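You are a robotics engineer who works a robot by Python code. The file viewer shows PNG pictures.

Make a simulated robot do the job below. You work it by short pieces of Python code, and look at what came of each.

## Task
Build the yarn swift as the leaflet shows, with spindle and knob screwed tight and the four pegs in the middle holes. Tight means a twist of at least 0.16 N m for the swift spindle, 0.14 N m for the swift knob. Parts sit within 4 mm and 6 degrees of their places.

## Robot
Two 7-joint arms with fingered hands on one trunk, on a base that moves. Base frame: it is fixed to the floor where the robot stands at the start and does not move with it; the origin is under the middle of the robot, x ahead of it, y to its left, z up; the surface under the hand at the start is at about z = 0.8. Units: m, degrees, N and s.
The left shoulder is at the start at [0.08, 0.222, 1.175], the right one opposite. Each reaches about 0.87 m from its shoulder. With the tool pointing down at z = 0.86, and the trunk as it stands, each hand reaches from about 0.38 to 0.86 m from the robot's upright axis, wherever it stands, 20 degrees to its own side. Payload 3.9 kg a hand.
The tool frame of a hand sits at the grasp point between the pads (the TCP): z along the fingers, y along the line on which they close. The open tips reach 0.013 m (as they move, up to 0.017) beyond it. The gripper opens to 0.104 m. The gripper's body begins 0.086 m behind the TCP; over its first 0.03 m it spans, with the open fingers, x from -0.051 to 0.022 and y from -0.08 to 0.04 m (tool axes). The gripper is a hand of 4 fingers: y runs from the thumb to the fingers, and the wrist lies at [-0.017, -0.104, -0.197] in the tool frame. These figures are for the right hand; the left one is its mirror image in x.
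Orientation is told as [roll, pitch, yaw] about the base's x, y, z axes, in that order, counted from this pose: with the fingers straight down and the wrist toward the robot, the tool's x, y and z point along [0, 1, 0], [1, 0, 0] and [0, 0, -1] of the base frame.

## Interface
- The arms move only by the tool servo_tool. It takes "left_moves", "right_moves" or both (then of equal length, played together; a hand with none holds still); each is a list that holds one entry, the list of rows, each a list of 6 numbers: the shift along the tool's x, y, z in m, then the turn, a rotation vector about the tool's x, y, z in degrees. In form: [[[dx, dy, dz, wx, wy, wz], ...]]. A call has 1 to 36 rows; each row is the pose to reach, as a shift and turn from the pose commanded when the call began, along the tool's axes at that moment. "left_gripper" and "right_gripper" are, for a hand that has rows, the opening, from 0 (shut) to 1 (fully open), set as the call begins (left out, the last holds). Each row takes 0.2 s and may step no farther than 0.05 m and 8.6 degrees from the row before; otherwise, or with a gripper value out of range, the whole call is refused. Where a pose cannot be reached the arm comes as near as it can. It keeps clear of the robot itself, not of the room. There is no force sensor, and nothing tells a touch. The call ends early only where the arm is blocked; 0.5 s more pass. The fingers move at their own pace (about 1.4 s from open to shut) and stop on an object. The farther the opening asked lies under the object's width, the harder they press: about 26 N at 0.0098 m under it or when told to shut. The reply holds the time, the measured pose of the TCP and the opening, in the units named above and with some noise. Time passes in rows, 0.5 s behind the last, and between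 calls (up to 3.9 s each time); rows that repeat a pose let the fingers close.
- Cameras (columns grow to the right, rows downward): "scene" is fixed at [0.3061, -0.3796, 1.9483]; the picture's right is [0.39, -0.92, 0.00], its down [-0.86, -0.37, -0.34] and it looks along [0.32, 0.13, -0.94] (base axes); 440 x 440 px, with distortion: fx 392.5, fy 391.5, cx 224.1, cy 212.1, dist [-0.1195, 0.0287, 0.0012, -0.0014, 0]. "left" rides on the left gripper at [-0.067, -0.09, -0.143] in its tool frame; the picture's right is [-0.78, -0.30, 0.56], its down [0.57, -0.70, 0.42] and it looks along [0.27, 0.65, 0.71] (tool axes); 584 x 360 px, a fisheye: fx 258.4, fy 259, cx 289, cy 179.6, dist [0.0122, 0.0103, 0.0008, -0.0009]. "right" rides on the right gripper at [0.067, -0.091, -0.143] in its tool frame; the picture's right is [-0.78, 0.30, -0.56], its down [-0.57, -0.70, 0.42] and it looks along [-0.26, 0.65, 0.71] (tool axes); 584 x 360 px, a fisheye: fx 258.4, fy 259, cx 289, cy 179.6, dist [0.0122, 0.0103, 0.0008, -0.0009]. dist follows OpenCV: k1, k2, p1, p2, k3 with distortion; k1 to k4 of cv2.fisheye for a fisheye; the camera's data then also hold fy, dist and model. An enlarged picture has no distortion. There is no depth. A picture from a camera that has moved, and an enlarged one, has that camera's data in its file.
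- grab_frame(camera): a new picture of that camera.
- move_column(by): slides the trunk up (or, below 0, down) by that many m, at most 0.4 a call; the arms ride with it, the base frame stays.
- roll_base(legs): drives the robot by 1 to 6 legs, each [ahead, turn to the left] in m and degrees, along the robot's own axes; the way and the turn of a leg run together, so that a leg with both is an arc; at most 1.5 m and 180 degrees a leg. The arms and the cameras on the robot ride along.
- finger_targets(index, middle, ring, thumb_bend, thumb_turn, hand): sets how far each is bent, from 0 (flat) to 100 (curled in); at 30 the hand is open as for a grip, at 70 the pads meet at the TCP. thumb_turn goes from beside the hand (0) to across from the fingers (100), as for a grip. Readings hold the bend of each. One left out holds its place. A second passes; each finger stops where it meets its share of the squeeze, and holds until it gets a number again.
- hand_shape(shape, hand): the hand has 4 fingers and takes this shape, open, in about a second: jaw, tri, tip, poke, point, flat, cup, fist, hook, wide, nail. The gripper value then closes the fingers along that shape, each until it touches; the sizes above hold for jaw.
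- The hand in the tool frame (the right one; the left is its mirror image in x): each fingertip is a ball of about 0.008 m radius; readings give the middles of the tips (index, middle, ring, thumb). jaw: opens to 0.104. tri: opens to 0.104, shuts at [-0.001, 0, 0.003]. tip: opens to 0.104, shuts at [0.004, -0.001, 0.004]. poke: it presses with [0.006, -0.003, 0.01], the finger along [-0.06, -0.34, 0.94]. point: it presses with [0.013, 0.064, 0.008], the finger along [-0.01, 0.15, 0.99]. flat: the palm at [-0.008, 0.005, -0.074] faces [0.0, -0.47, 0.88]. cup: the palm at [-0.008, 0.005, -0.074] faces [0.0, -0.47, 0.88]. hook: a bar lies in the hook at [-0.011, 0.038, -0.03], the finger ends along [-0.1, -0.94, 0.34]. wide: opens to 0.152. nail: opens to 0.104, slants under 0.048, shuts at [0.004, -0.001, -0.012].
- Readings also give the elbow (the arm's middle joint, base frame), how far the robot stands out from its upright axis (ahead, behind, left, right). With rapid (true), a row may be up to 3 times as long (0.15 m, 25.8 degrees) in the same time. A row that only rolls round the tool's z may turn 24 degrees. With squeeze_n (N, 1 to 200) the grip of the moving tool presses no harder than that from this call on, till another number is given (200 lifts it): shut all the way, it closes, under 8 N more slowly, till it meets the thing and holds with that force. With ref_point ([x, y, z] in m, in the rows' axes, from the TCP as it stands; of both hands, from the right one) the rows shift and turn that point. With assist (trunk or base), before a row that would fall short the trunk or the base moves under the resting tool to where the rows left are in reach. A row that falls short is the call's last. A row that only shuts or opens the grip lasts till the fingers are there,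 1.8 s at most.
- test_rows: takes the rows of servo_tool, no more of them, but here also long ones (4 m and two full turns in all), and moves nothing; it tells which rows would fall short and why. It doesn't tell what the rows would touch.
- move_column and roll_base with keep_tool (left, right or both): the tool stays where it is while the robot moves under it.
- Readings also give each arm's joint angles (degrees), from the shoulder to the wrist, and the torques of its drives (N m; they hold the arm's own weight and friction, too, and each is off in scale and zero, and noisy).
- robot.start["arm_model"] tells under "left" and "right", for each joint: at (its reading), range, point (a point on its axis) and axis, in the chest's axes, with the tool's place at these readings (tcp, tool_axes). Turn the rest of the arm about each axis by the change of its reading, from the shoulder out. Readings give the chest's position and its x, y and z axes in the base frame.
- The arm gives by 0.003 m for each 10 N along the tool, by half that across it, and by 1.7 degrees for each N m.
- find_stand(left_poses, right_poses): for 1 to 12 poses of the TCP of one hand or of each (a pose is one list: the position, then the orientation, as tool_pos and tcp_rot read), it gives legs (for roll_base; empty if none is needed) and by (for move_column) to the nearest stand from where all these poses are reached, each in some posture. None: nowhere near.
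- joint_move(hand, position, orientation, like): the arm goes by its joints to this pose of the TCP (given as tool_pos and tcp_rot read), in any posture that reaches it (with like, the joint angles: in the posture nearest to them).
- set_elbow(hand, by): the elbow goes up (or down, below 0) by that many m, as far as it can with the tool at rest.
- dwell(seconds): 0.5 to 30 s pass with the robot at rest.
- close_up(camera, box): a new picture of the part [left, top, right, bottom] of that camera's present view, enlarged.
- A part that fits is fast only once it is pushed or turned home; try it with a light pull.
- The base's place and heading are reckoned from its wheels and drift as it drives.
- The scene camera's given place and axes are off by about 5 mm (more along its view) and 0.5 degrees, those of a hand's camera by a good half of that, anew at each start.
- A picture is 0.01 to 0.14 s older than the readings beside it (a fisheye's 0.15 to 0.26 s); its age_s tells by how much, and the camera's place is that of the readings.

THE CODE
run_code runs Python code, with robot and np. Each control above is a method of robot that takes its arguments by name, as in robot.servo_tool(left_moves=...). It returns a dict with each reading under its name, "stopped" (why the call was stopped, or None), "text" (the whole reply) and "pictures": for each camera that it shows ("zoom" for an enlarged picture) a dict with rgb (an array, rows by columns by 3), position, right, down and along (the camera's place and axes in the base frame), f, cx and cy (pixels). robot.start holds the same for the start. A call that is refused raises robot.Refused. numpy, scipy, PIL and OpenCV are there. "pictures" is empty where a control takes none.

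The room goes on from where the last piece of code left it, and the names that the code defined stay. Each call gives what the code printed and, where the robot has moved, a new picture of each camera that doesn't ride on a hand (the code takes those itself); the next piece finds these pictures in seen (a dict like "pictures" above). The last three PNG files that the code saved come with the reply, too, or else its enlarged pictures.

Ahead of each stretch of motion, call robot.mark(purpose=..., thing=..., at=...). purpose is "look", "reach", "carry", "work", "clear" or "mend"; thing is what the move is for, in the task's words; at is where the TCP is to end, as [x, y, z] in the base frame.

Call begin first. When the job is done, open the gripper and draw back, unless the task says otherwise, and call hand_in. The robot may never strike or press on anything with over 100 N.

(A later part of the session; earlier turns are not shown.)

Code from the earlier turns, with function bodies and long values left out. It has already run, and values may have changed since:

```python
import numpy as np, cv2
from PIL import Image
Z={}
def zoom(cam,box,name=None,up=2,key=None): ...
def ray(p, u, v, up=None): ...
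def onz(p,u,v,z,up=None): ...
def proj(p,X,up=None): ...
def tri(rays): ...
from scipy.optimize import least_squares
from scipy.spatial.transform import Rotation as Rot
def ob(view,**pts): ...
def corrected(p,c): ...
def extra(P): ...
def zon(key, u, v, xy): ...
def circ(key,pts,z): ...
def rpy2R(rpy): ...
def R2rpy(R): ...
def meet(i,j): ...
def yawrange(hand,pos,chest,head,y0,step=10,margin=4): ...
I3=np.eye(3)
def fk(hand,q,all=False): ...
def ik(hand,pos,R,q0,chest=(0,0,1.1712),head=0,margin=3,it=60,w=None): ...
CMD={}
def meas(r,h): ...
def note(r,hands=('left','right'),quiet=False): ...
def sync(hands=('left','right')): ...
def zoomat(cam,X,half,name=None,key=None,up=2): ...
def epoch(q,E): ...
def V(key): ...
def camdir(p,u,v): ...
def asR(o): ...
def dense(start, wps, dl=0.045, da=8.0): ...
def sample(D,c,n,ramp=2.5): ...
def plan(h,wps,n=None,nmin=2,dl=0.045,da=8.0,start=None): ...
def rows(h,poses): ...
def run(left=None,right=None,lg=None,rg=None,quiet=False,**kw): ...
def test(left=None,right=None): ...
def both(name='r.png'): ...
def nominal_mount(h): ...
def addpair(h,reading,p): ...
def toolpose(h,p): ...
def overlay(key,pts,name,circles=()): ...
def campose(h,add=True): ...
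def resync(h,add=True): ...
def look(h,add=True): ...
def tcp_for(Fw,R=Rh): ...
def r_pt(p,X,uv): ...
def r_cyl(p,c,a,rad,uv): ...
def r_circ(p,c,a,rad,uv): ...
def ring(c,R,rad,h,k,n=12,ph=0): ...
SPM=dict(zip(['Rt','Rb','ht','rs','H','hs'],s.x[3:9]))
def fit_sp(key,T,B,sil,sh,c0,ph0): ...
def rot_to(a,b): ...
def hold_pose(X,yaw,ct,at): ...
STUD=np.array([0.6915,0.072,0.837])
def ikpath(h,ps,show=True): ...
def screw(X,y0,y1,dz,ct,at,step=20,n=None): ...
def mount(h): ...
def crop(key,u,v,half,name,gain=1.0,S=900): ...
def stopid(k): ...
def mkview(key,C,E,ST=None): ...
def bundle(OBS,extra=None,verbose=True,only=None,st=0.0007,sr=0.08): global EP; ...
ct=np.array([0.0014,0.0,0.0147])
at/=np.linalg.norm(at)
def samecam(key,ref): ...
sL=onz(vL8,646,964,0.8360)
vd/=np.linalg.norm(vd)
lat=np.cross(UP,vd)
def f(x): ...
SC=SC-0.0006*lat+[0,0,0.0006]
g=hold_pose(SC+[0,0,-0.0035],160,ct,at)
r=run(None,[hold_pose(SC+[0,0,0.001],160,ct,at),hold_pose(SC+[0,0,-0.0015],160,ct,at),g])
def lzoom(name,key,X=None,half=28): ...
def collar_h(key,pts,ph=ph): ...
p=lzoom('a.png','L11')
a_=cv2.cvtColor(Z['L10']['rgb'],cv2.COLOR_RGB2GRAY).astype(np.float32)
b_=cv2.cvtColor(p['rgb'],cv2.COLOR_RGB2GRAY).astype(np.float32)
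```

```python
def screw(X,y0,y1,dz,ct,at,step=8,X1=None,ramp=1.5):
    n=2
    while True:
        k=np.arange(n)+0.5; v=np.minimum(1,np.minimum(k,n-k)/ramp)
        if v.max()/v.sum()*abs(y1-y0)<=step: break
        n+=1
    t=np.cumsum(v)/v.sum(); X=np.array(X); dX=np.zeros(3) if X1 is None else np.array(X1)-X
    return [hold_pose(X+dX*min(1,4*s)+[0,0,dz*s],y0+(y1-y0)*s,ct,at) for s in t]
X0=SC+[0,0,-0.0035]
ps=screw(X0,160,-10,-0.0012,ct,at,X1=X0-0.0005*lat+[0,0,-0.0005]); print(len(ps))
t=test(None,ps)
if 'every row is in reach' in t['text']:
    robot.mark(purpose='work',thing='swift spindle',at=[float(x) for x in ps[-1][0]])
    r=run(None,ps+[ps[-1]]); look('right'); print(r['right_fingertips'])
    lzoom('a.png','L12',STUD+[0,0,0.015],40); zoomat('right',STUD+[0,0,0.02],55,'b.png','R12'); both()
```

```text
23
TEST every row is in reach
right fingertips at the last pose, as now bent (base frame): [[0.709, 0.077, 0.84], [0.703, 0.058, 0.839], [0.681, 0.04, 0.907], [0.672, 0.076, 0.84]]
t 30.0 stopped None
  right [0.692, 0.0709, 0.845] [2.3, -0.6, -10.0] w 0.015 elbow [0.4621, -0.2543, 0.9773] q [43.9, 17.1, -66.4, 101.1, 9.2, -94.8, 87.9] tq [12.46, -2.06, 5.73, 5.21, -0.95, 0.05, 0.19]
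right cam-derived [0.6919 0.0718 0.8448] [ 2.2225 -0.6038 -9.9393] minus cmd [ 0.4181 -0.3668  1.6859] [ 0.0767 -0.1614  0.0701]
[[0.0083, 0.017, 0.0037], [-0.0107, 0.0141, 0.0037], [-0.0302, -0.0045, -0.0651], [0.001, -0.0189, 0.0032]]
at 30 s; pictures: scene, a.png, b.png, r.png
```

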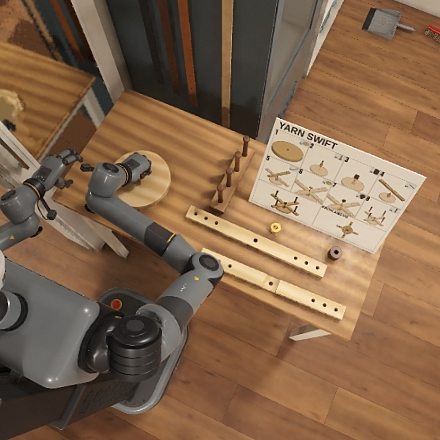

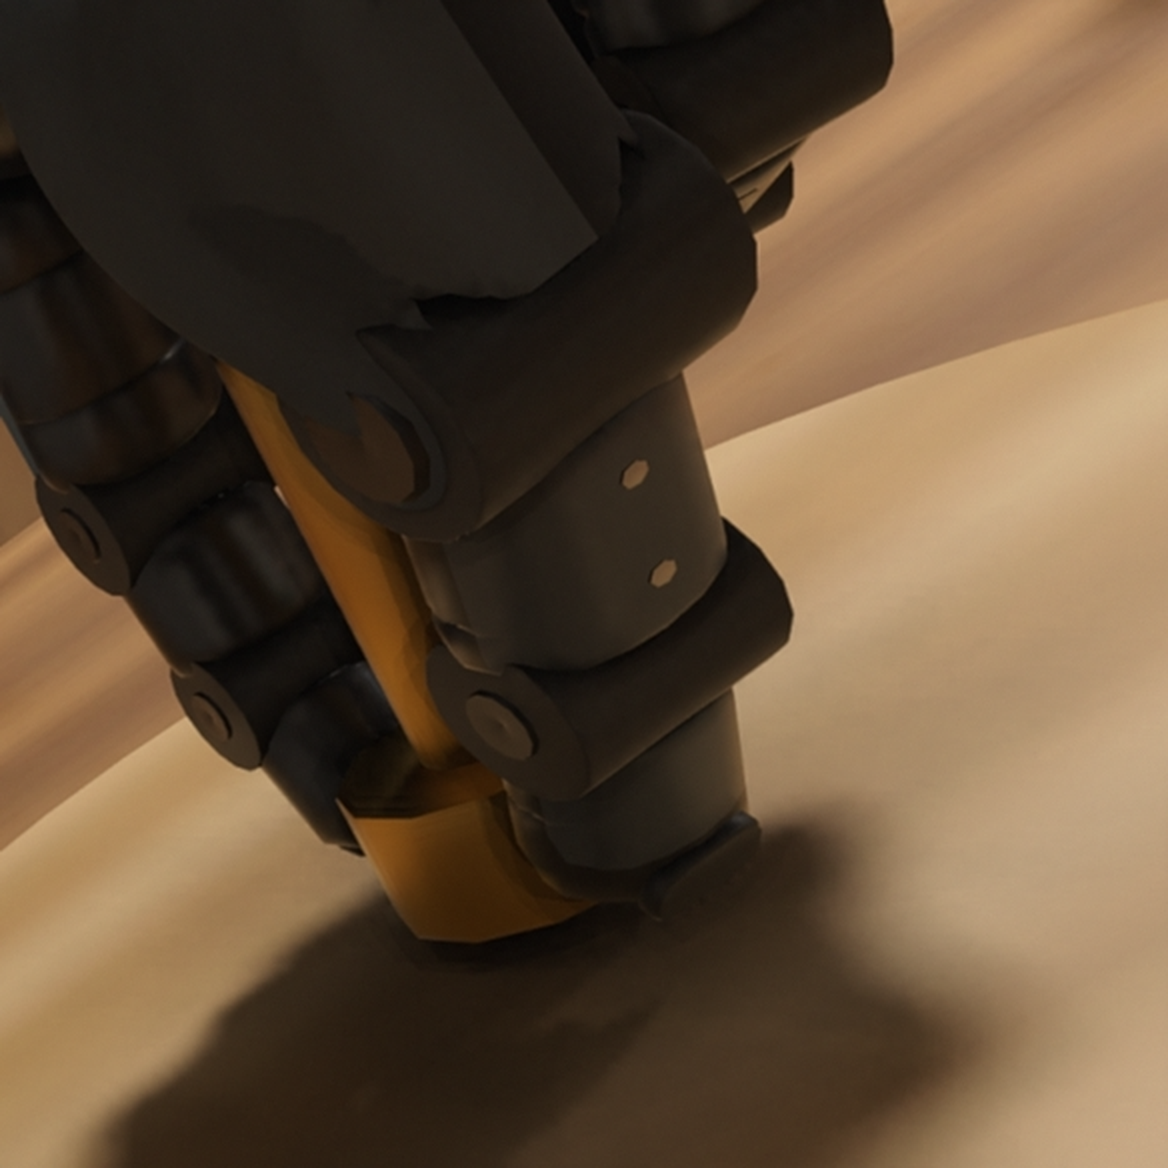

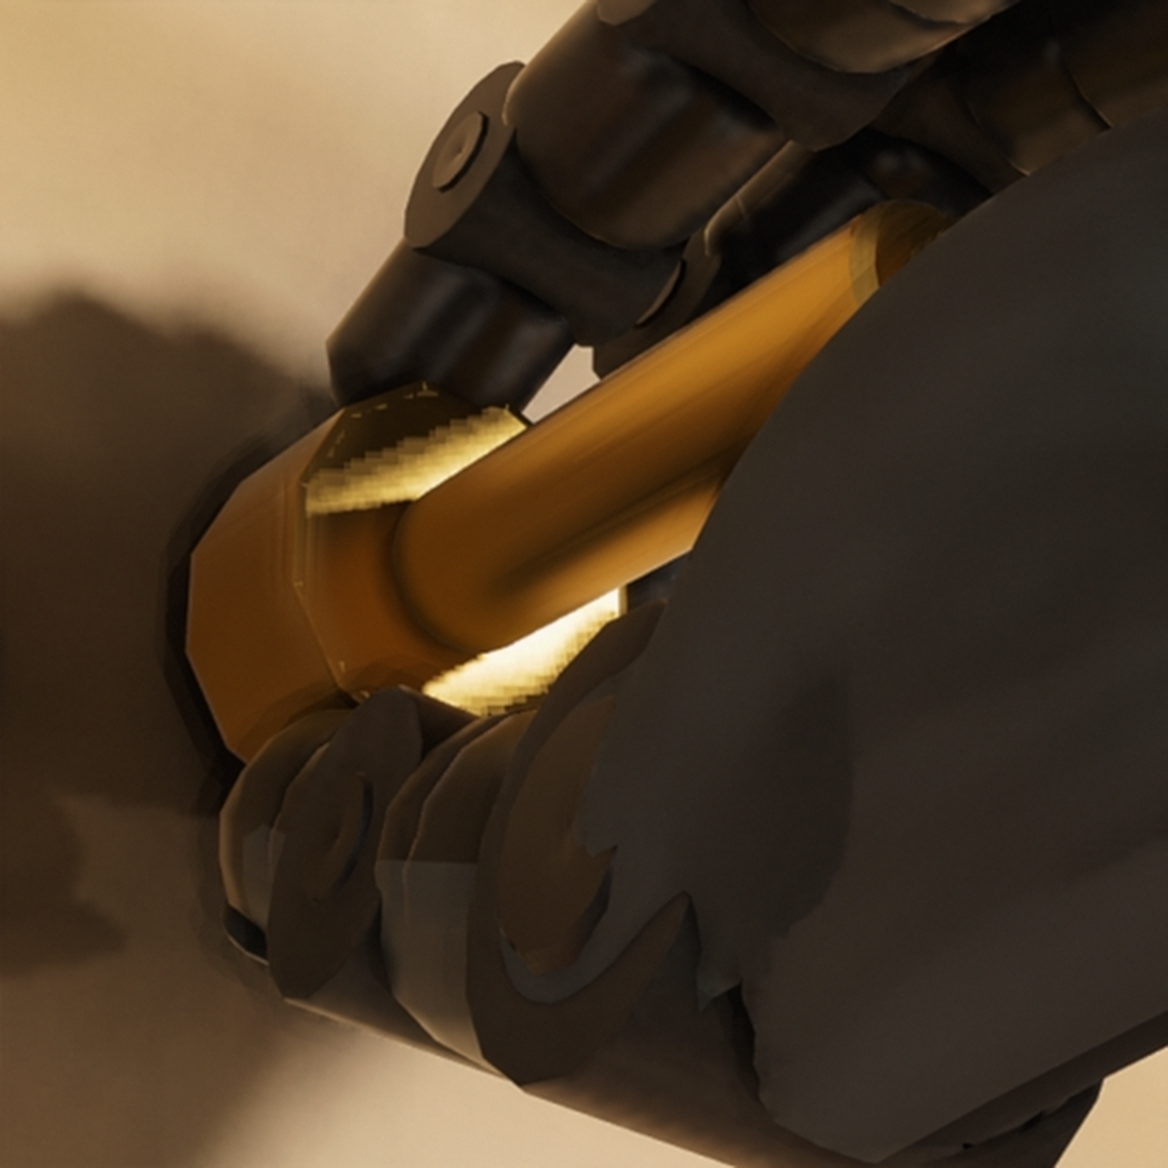

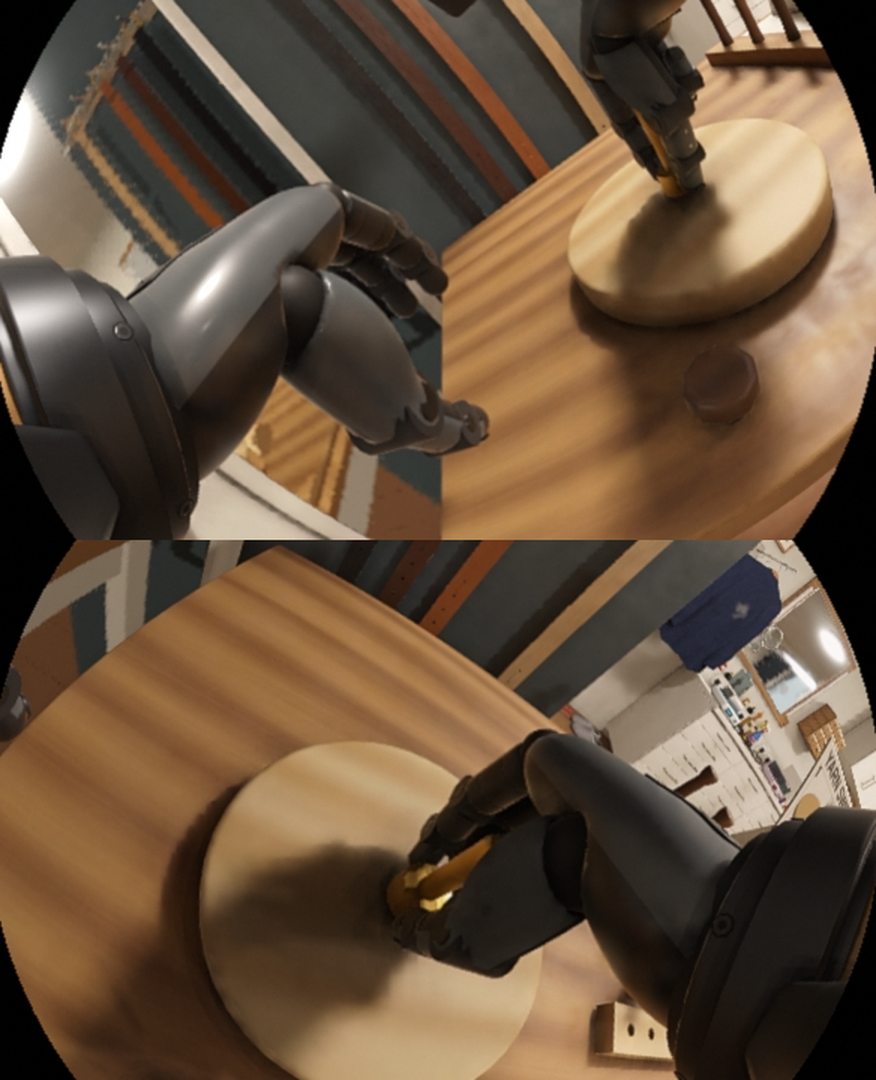

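```python
print('collar',collar_h('L12',{2:(421,939),3:(472,942)},ph=np.radians(27.3)))
def rows(h,poses,ref=np.zeros(3)):
    p0,Ra=CMD[h]
    return [[*map(float,np.round(Ra.T@(p+R@ref-p0-Ra@ref),6)),*map(float,np.round(np.degrees(Rot.from_matrix(Ra.T@R).as_rotvec()),4))] for p,R in poses]
def run(left=None,right=None,lg=None,rg=None,quiet=False,ref=None,**kw):
    a={}; n=max(len(left or []),len(right or []))
    for h,ps,g in(('left',left,lg),('right',right,rg)):
        if ps:
            ps=list(ps)+[ps[-1]]*(n-len(ps)); a[h+'_moves']=[rows(h,ps,np.zeros(3) if ref is None else np.array(ref))]
            if g is not None: a[h+'_gripper']=float(g)
    if ref is not None: a['ref_point']=[float(x) for x in ref]
    r=robot.servo_tool(**a,**kw)
    for h,ps in(('left',left),('right',right)):
        if ps: CMD[h]=(np.array(ps[-1][0]),ps[-1][1])
    note(r,[h for h,ps in(('left',left),('right',right)) if ps],quiet)
    extra_txt=[l for l in r['text'].split('\n') if not any(l.startswith(k) for k in r.keys())]
    if extra_txt: print('TXT',extra_txt)
    return r
AZ=np.array([0,0,-1.0]); ct2=np.array([0.0008,0.0,0.0147])
XS=np.array([*(X0-0.0005*lat)[:2],0.8448-0.0147-0.0005]); print(XS)
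back=[CMD['right'],hold_pose(XS,-10,ct2,AZ)]+screw(XS,-10,160,0,ct2,AZ,step=21)
robot.mark(purpose='work',thing='swift spindle',at=[float(x) for x in back[-1][0]])
r=run(None,back,rg=0.42,ref=ct2); look('right'); print(r['right_fingertips'])
lzoom('a.png','L13',STUD+[0,0,0.015],40); zoomat('right',STUD+[0,0,0.02],55,'b.png','R13')
```

```text
collar [ 0.6457 -6.2121]
[0.692  0.0741 0.8296]
t 33.9 stopped None
  right [0.6929, 0.0744, 0.8448] [-0.2, 0.0, 160.1] w 0.0443 elbow [0.5333, -0.1729, 1.103] q [73.8, 8.6, -63.2, 51.4, 104.7, -97.5, -104.8] tq [19.45, 1.82, 5.68, 2.95, -0.06, -0.18, 0.24]
right cam-derived [0.6911 0.0728 0.8462] [ -0.1929   0.0161 160.1343] minus cmd [-1.1648 -2.0828  1.9008] [ 0.1759 -0.0809  0.1343]
[[0.0095, 0.0294, 0.0043], [-0.0111, 0.0299, 0.0038], [-0.0302, -0.0077, -0.0541], [0.0006, -0.031, 0.0028]]
at 34 s; pictures: scene, a.png, b.png
```

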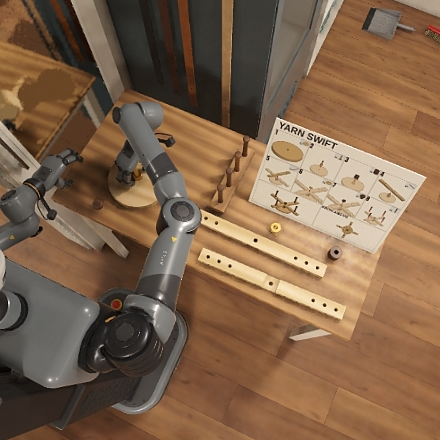

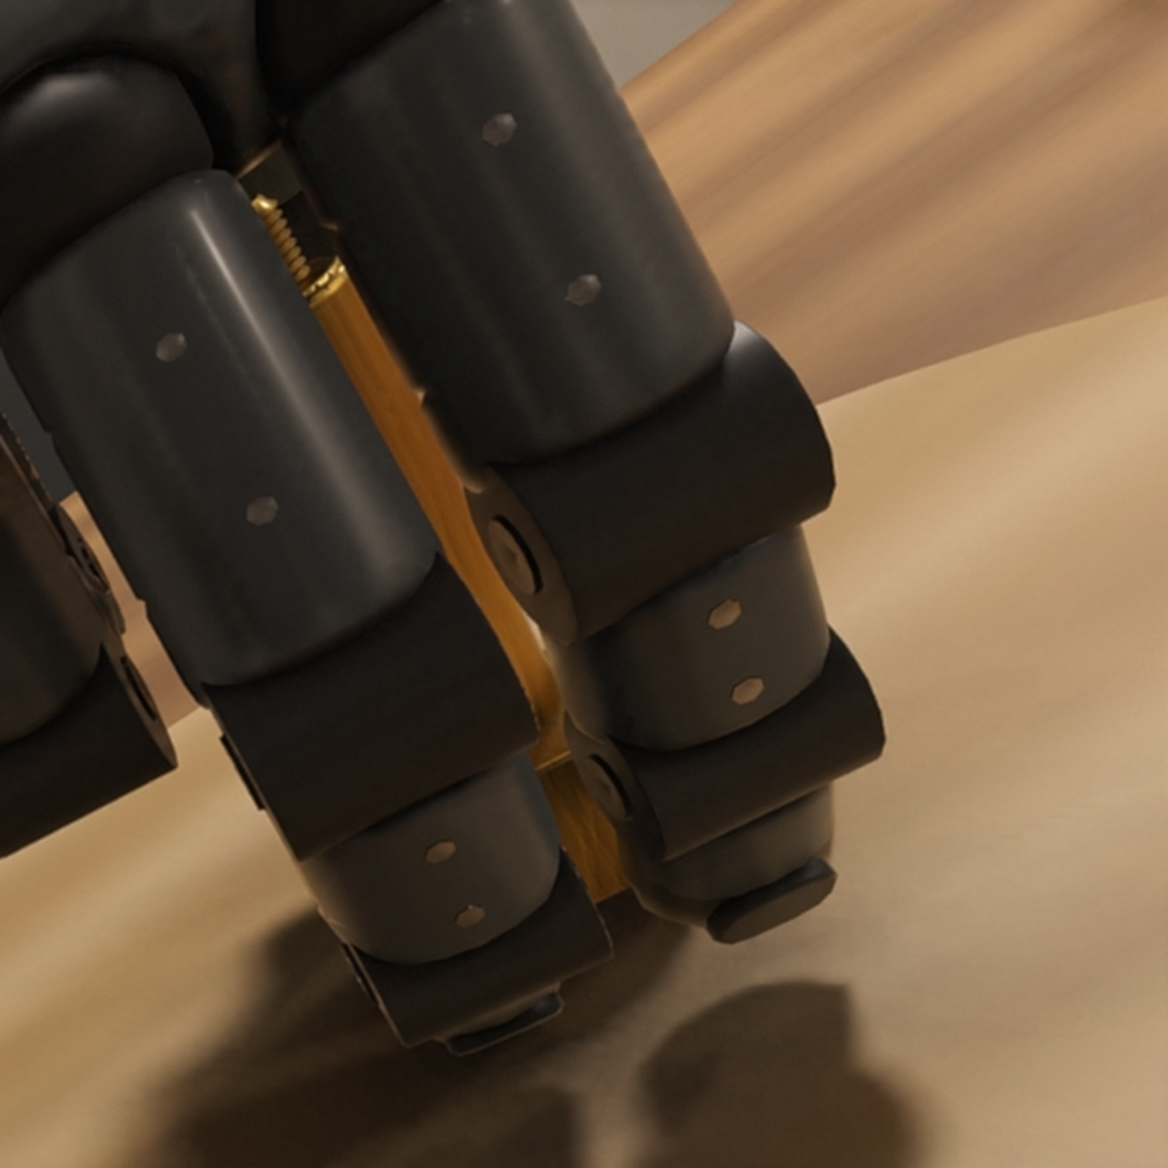

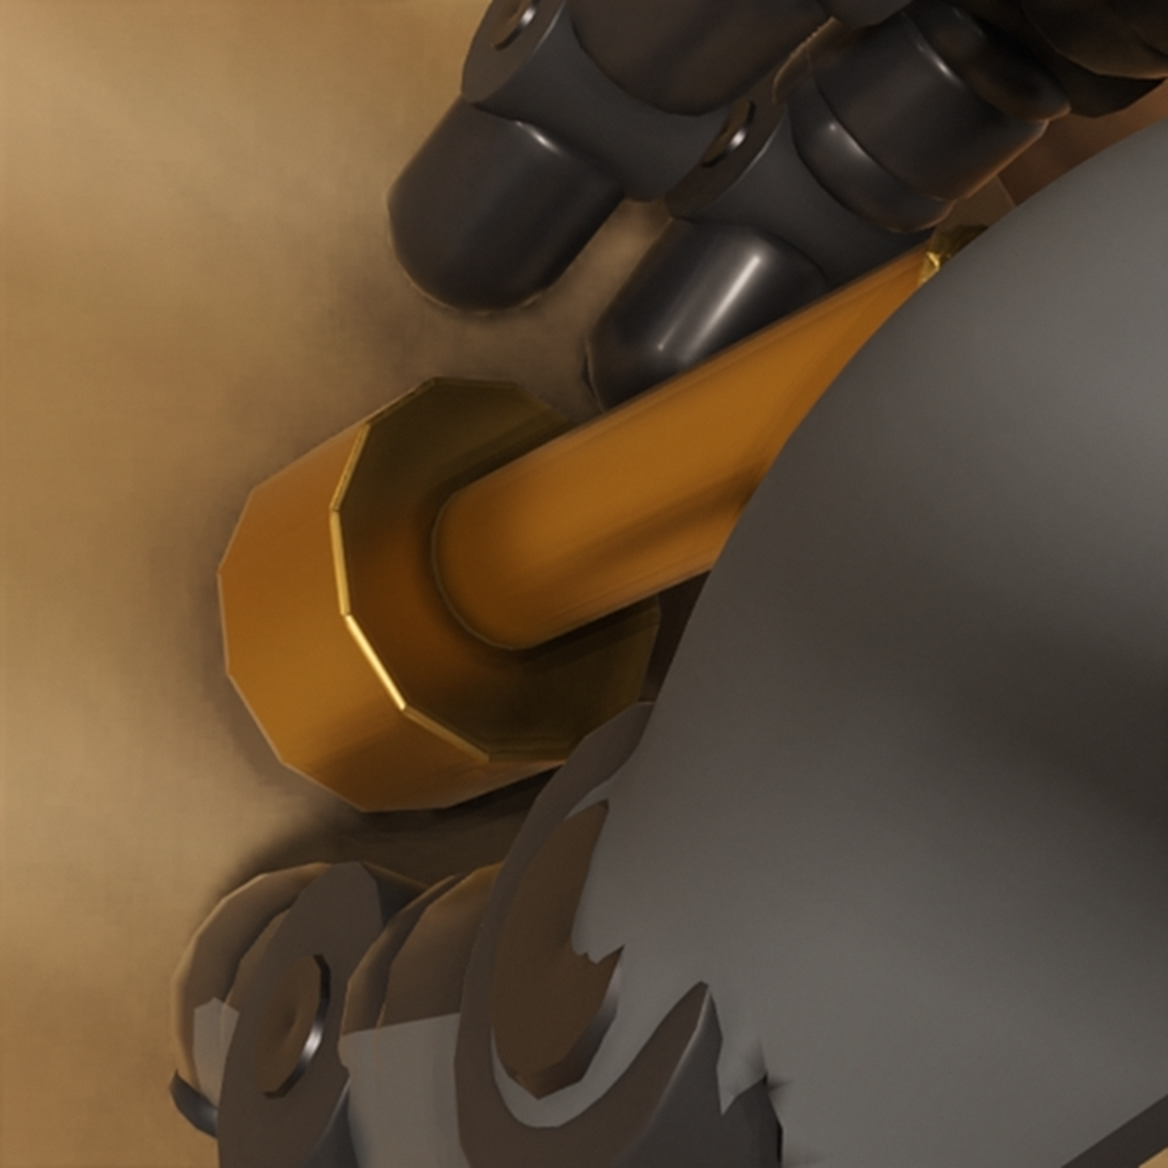

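```python
def edge_h(key,uv,rad):
    v=samecam(key,'L8'); o,d=ray(v,*uv); e=o[:2]-(sL+0.0006*lat)[:2]; A=d[:2]@d[:2];B=2*e@d[:2];C=e@e-rad**2
    t=(-B-np.sqrt(B*B-4*A*C))/(2*A); return ((o+d*t)[2]-sL[2])*1000
print('L13 bottom',edge_h('L13',(610,895),0.0135),'top',edge_h('L13',(555,763),0.0133)-16,'L12',edge_h('L12',(472,942),0.0137),edge_h('L12',(512,932),0.0133),edge_h('L12',(440,812),0.0133)-16,'L10',edge_h('L10',(575,896),0.0133),edge_h('L10',(490,703),0.0131)-16)
c13,a13=fit_sp('R13',{0:(436,380),1:(365,428),2:(335,510),3:(345,613),4:(404,708),5:(487,757),11:(515,384)},{1:(252,492),2:(218,571),3:(227,672),4:(283,763),5:(364,810)},[(585,423),(740,343),(915,250),(560,636),(708,572)],[(920,275)],STUD,np.radians(207))
pos,R=toolpose('right',Z['R13']); print(c13,a13,R.T@(c13-pos),R.T@a13)
```

```text
L13 bottom -5.7790832734681 top -6.239172037759685 L12 -5.8929442449086045 -5.803178864331793 -6.228953760600605 L10 -5.8260542738245436 -5.777679070158566
fit rms 0.0793333469776776 sd [0.2133 0.2947 0.5581 0.2614 0.2491 0.3054] ph 206.8962050549744
[0.6908 0.071  0.8335] [ 0.0105 -0.0045  0.9999] [ 0.0018 -0.0004  0.0127] [-0.0027 -0.0117 -0.9999]
at 34 s; pictures: none, as the robot has not moved
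```

```python
robot.mark(purpose='work',thing='swift spindle',at=[float(x) for x in CMD['right'][0]])
r=run(None,[CMD['right']],rg=0,squeeze_n=18)
ct2=np.array([0.0012,0.0,0.0147]); XS=CMD['right'][0]+CMD['right'][1]@ct2
ps=[hold_pose(XS+[0,0,-0.003],160,ct2,AZ)]+screw(XS+[0,0,-0.003],160,-10,0,ct2,AZ,step=14)
r=run(None,ps,ref=ct2); look('right'); print(r['right_fingertips'])
lzoom('a.png','L14',STUD+[0,0,0.015],40); zoomat('right',STUD+[0,0,0.02],55,'b.png','R14')
```

```text
t 35.8 stopped None
  right [0.6929, 0.0745, 0.8445] [0.0, 0.0, 159.9] w 0.0197 elbow [0.5335, -0.1688, 1.1021] q [73.8, 8.5, -63.2, 51.3, 104.6, -97.5, -104.6] tq [19.28, 1.7, 5.92, 3.34, 0.12, -0.2, 0.26]
t 39.2 stopped None
  right [0.6907, 0.0712, 0.8436] [-0.1, 0.0, -9.9] w 0.0189 elbow [0.4718, -0.2538, 0.9926] q [47.4, 17.5, -68.6, 100.1, 13.0, -95.9, 89.2] tq [13.31, -1.16, 5.4, 4.78, -0.72, 0.21, 0.2]
right cam-derived [0.6904 0.0714 0.8438] [-0.058   0.1578 -9.7381] minus cmd [-1.1869 -1.1514  2.5178] [-0.0301  0.1654  0.262 ]
[[0.0077, 0.0173, 0.0034], [-0.0114, 0.0149, 0.004], [-0.0305, -0.0051, -0.0649], [0.0, -0.0182, 0.0031]]
at 39 s; pictures: scene, a.png, b.png
```

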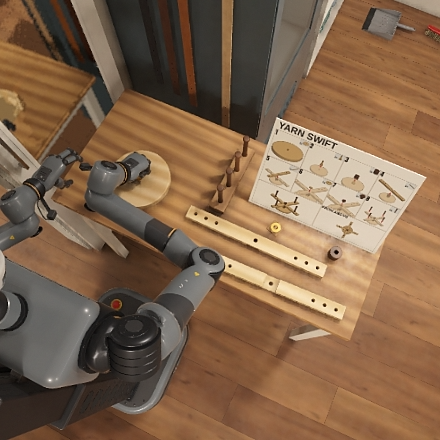

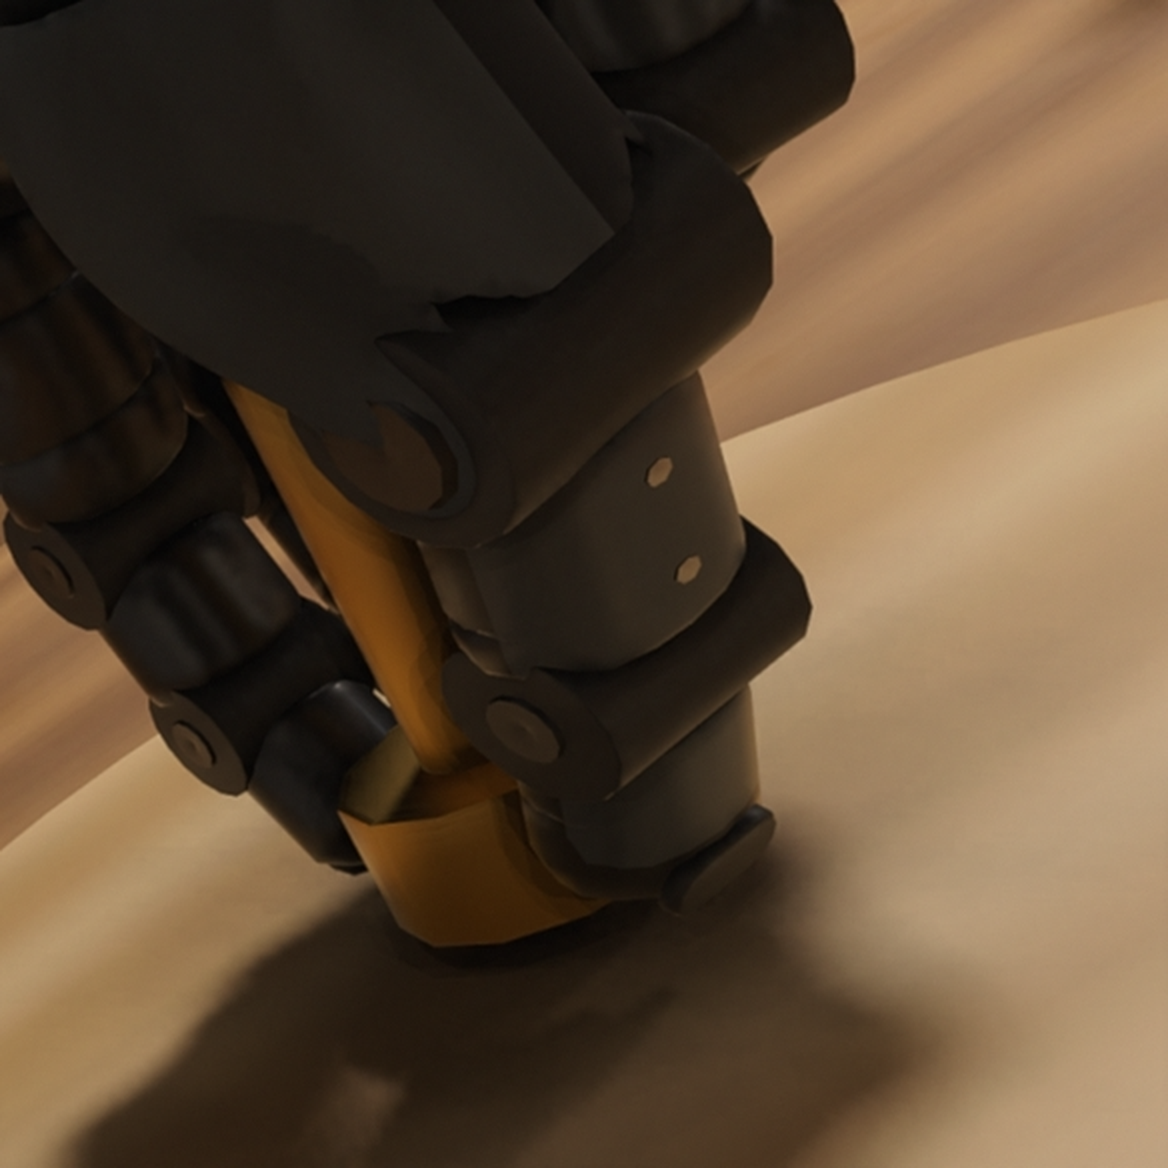

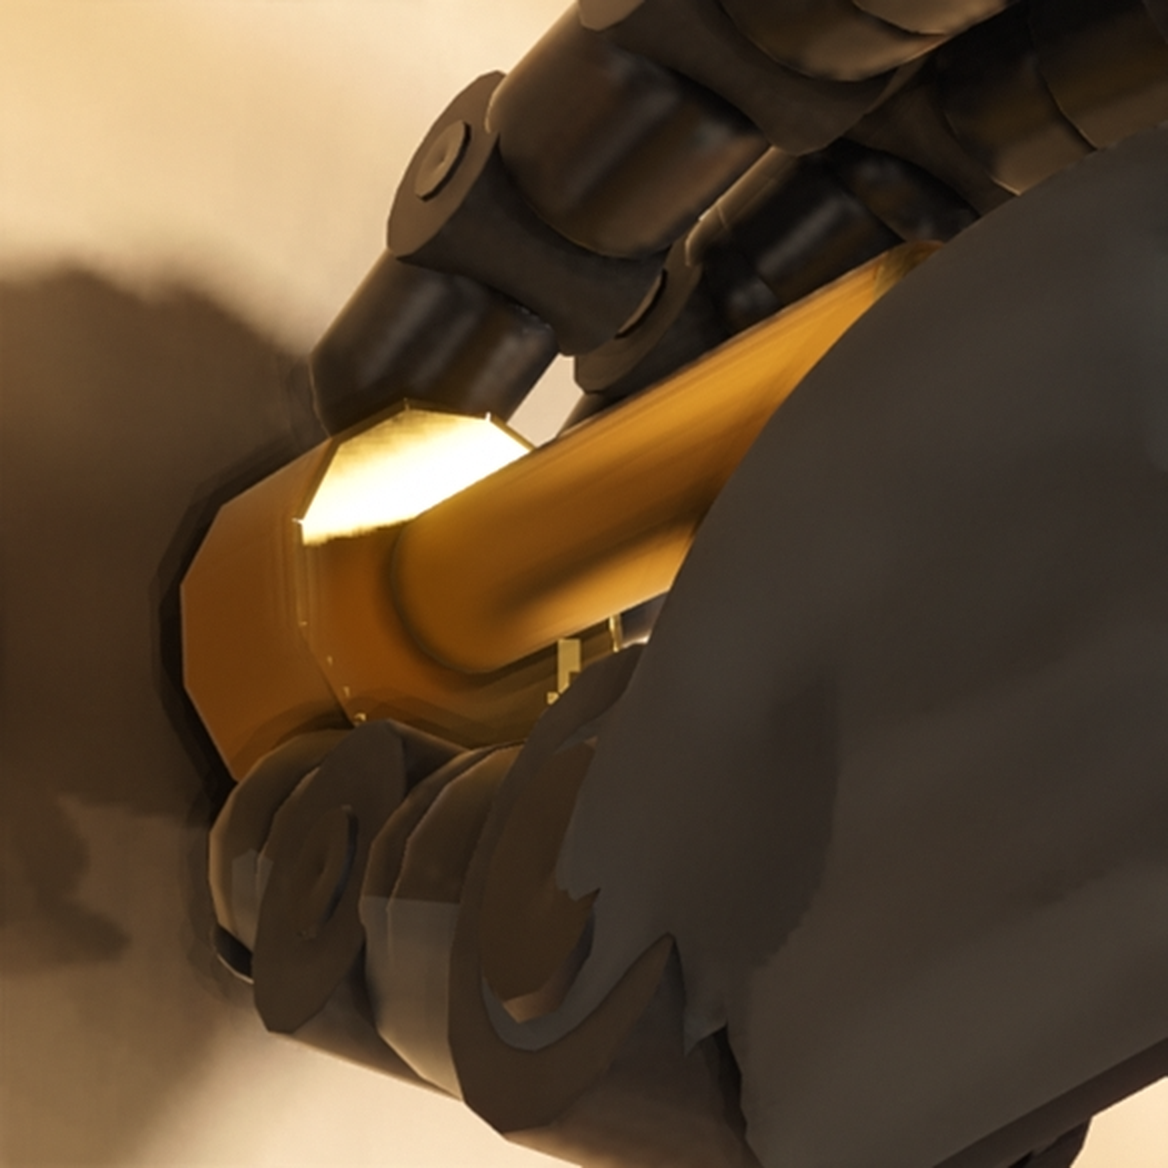

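```python
print('L14',edge_h('L14',(505,941),0.0137),edge_h('L14',(435,818),0.0133)-16)
ct2=np.array([0.0012,0.0,0.0147]); XY=XS[:2].copy(); zc=0.8296-0.0007
YA,YB=175,-15
yaw_now=-10
def stroke(zc,sq=15,push=0.0028,ya=YA,yb=YB,step=16,XY_=None,ct_=None,og=0.36,thing='swift spindle'):
    global yaw_now
    ct_=ct2 if ct_ is None else ct_; X=np.r_[XY if XY_ is None else XY_,zc]
    back=[CMD['right'],hold_pose(X,yaw_now,ct_,AZ)]+screw(X,yaw_now,ya,0,ct_,AZ,step=22)
    robot.mark(purpose='work',thing=thing,at=[float(x) for x in back[-1][0]])
    r=run(None,back,rg=og,ref=ct_,quiet=True)
    if r['stopped']: print('STOP',r['text']); return None
    Xp=X-[0,0,push]
    ps=[CMD['right'],hold_pose(Xp,ya,ct_,AZ)]+screw(Xp,ya,yb,0,ct_,AZ,step=step)
    r=run(None,ps,rg=0,ref=ct_,squeeze_n=sq); yaw_now=yb
    if r['stopped']: print('STOP',r['text']); return None
    print(r['right_fingertips']); return r
t=test(None,screw(np.r_[XY,zc],-10,YA,0,ct2,AZ,step=22)+screw(np.r_[XY,zc],YA,YB,0,ct2,AZ,step=22))
ims=[]
if 'every row is in reach' in t['text']:
  for i in range(3):
    if stroke(zc) is None: break
    look('right'); zc-=0.0007
    k='L%d'%(15+i); lzoom(None,k,STUD+[0,0,0.015],40); crop(k,480,860,160,'abc'[i]+'.png',gain=2.0,S=640)
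```

```text
L14 -6.41563724480787 -6.751839985733017
TEST right hand would fall short: row 10, 11 (row 10: the arm would meet the robot's body; short by 0.0 m and 82.0 degrees; another posture of the arm reaches the last pose; with assist the robot looks for a place from which the rows are in reach)
right fingertips at the last pose, as now bent (base frame): [[0.709, 0.075, 0.84], [0.703, 0.057, 0.84], [0.678, 0.044, 0.909], [0.673, 0.077, 0.841]]
at 39 s; pictures: scene
```

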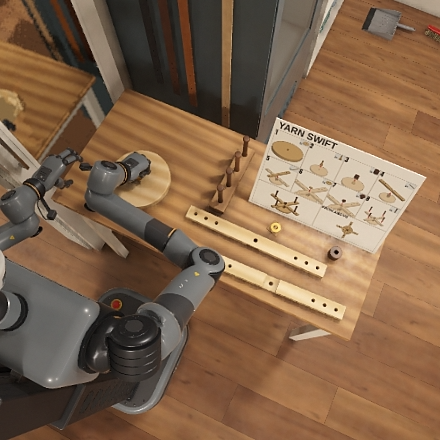

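```python
YA,YB=165,-13
t=test(None,screw(np.r_[XY,zc],-10,YA,0,ct2,AZ,step=22)+screw(np.r_[XY,zc],YA,YB,0,ct2,AZ,step=22))
if 'every row is in reach' in t['text']:
  for i in range(3):
    if stroke(zc,ya=YA,yb=YB) is None: break
    look('right'); zc-=0.0007
    k='L%d'%(15+i); lzoom(None,k,STUD+[0,0,0.015],40); crop(k,480,860,160,'abc'[i]+'.png',gain=2.0,S=640)
```

```text
TEST every row is in reach
right fingertips at the last pose, as now bent (base frame): [[0.709, 0.076, 0.84], [0.703, 0.058, 0.84], [0.679, 0.044, 0.909], [0.672, 0.076, 0.841]]
t 46.9 stopped None
  right [0.6915, 0.0724, 0.8417] [0.7, -0.1, -13.2] w 0.0191 elbow [0.4791, -0.2522, 1.0004] q [49.2, 18.0, -70.4, 99.8, 14.5, -96.9, 94.4] tq [13.25, -1.13, 6.56, 5.63, -1.05, -0.73, 0.07]
[[0.008, 0.0163, 0.0037], [-0.0117, 0.0159, 0.0039], [-0.0306, -0.0047, -0.0643], [-0.0002, -0.0188, 0.0031]]
right cam-derived [0.6921 0.0721 0.8431] [  0.7296  -0.0953 -13.1287] minus cmd [ 0.4823 -0.4552  2.31  ] [ 0.6892 -0.2578 -0.1281]
t 54.9 stopped None
  right [0.6907, 0.0715, 0.8423] [0.2, -0.1, -13.1] w 0.0183 elbow [0.4868, -0.2547, 1.0075] q [51.5, 19.0, -72.2, 100.1, 17.1, -96.8, 96.1] tq [13.54, -1.66, 5.99, 4.2, -0.9, 0.22, 0.28]
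[[0.0079, 0.0178, 0.004], [-0.0108, 0.015, 0.0041], [-0.0301, -0.0057, -0.0644], [-0.0002, -0.0197, 0.0031]]
right cam-derived [0.6912 0.0715 0.8427] [  0.1653  -0.0921 -13.0338] minus cmd [-0.4059 -1.1074  2.5538] [ 0.1403 -0.127  -0.0336]
t 62.7 stopped None
  right [0.6902, 0.0717, 0.8397] [0.0, 0.2, -13.2] w 0.0193 elbow [0.4919, -0.2589, 1.02] q [54.0, 20.5, -74.7, 100.5, 20.0, -95.6, 98.6] tq [15.74, -2.55, 7.86, 5.46, -1.42, 0.9, 0.42]
[[0.0083, 0.0183, 0.0031], [-0.0109, 0.0114, 0.0036], [-0.0303, -0.0041, -0.0638], [-0.0002, -0.0177, 0.0014]]
right cam-derived [0.6894 0.069  0.8394] [  0.0903   0.3179 -13.0743] minus cmd [-2.2077 -3.6101 -0.0082] [ 0.1597  0.2893 -0.0745]
at 63 s; pictures: scene, a.png, b.png, c.png
```

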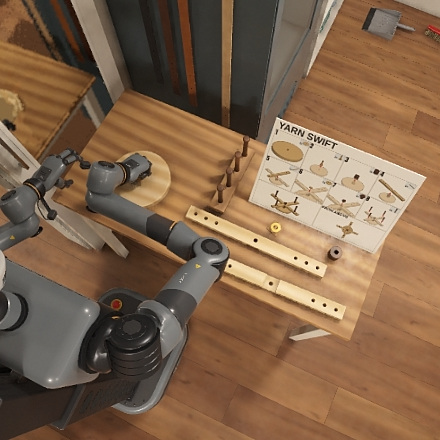

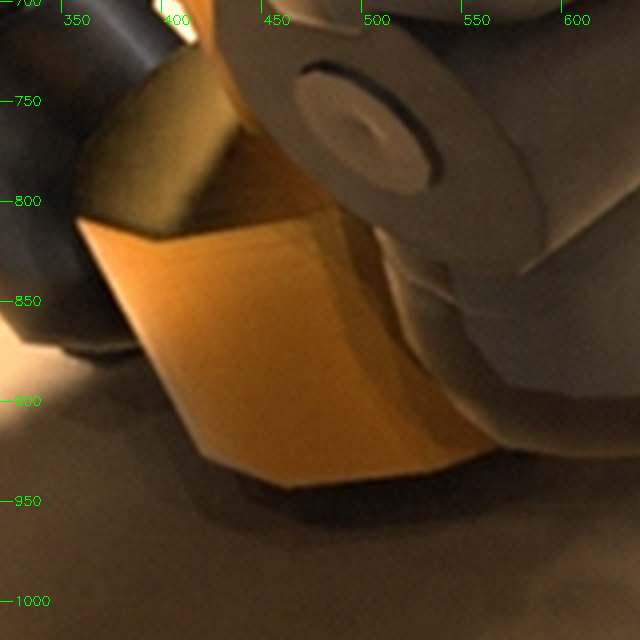

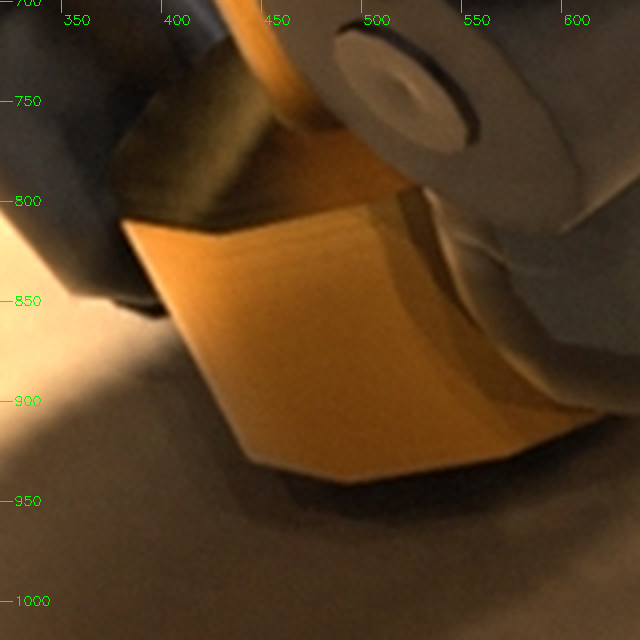

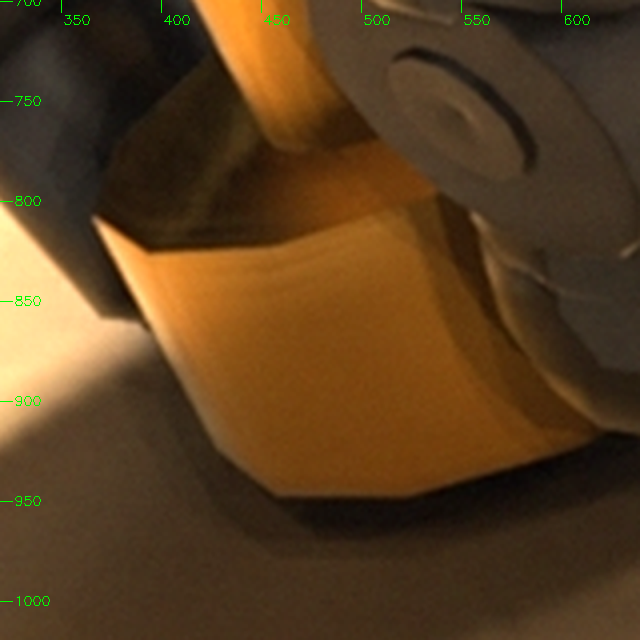

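```python
def sheet(keys,name,gain=1.3,cols=2,S=584):
    ims=[np.array(Image.fromarray(np.clip(Z[k]['rgb']*float(gain),0,255).astype(np.uint8)).resize((S,S),Image.LANCZOS)) for k in keys]
    while len(ims)%cols: ims.append(np.zeros_like(ims[0]))
    Image.fromarray(np.vstack([np.hstack(ims[i:i+cols]) for i in range(0,len(ims),cols)])).save(name)
sheet(['L14','L15','L16','L17'],'a.png')
print([(Z[k]['cx'],Z[k]['cy']) for k in('L12','L14','L15','L16','L17')])
zoom('scene',[90,120,200,230],'b.png',key='S17base')
zoomat('right',STUD+[0,0,0.02],55,'c.png','R17')
```

```text
[(-535.9, 701.2), (-535.9, 701.2), (-535.9, 701.2), (-534.5, 698.0), (-534.5, 698.0)]
at 63 s; pictures: a.png, b.png, c.png
```

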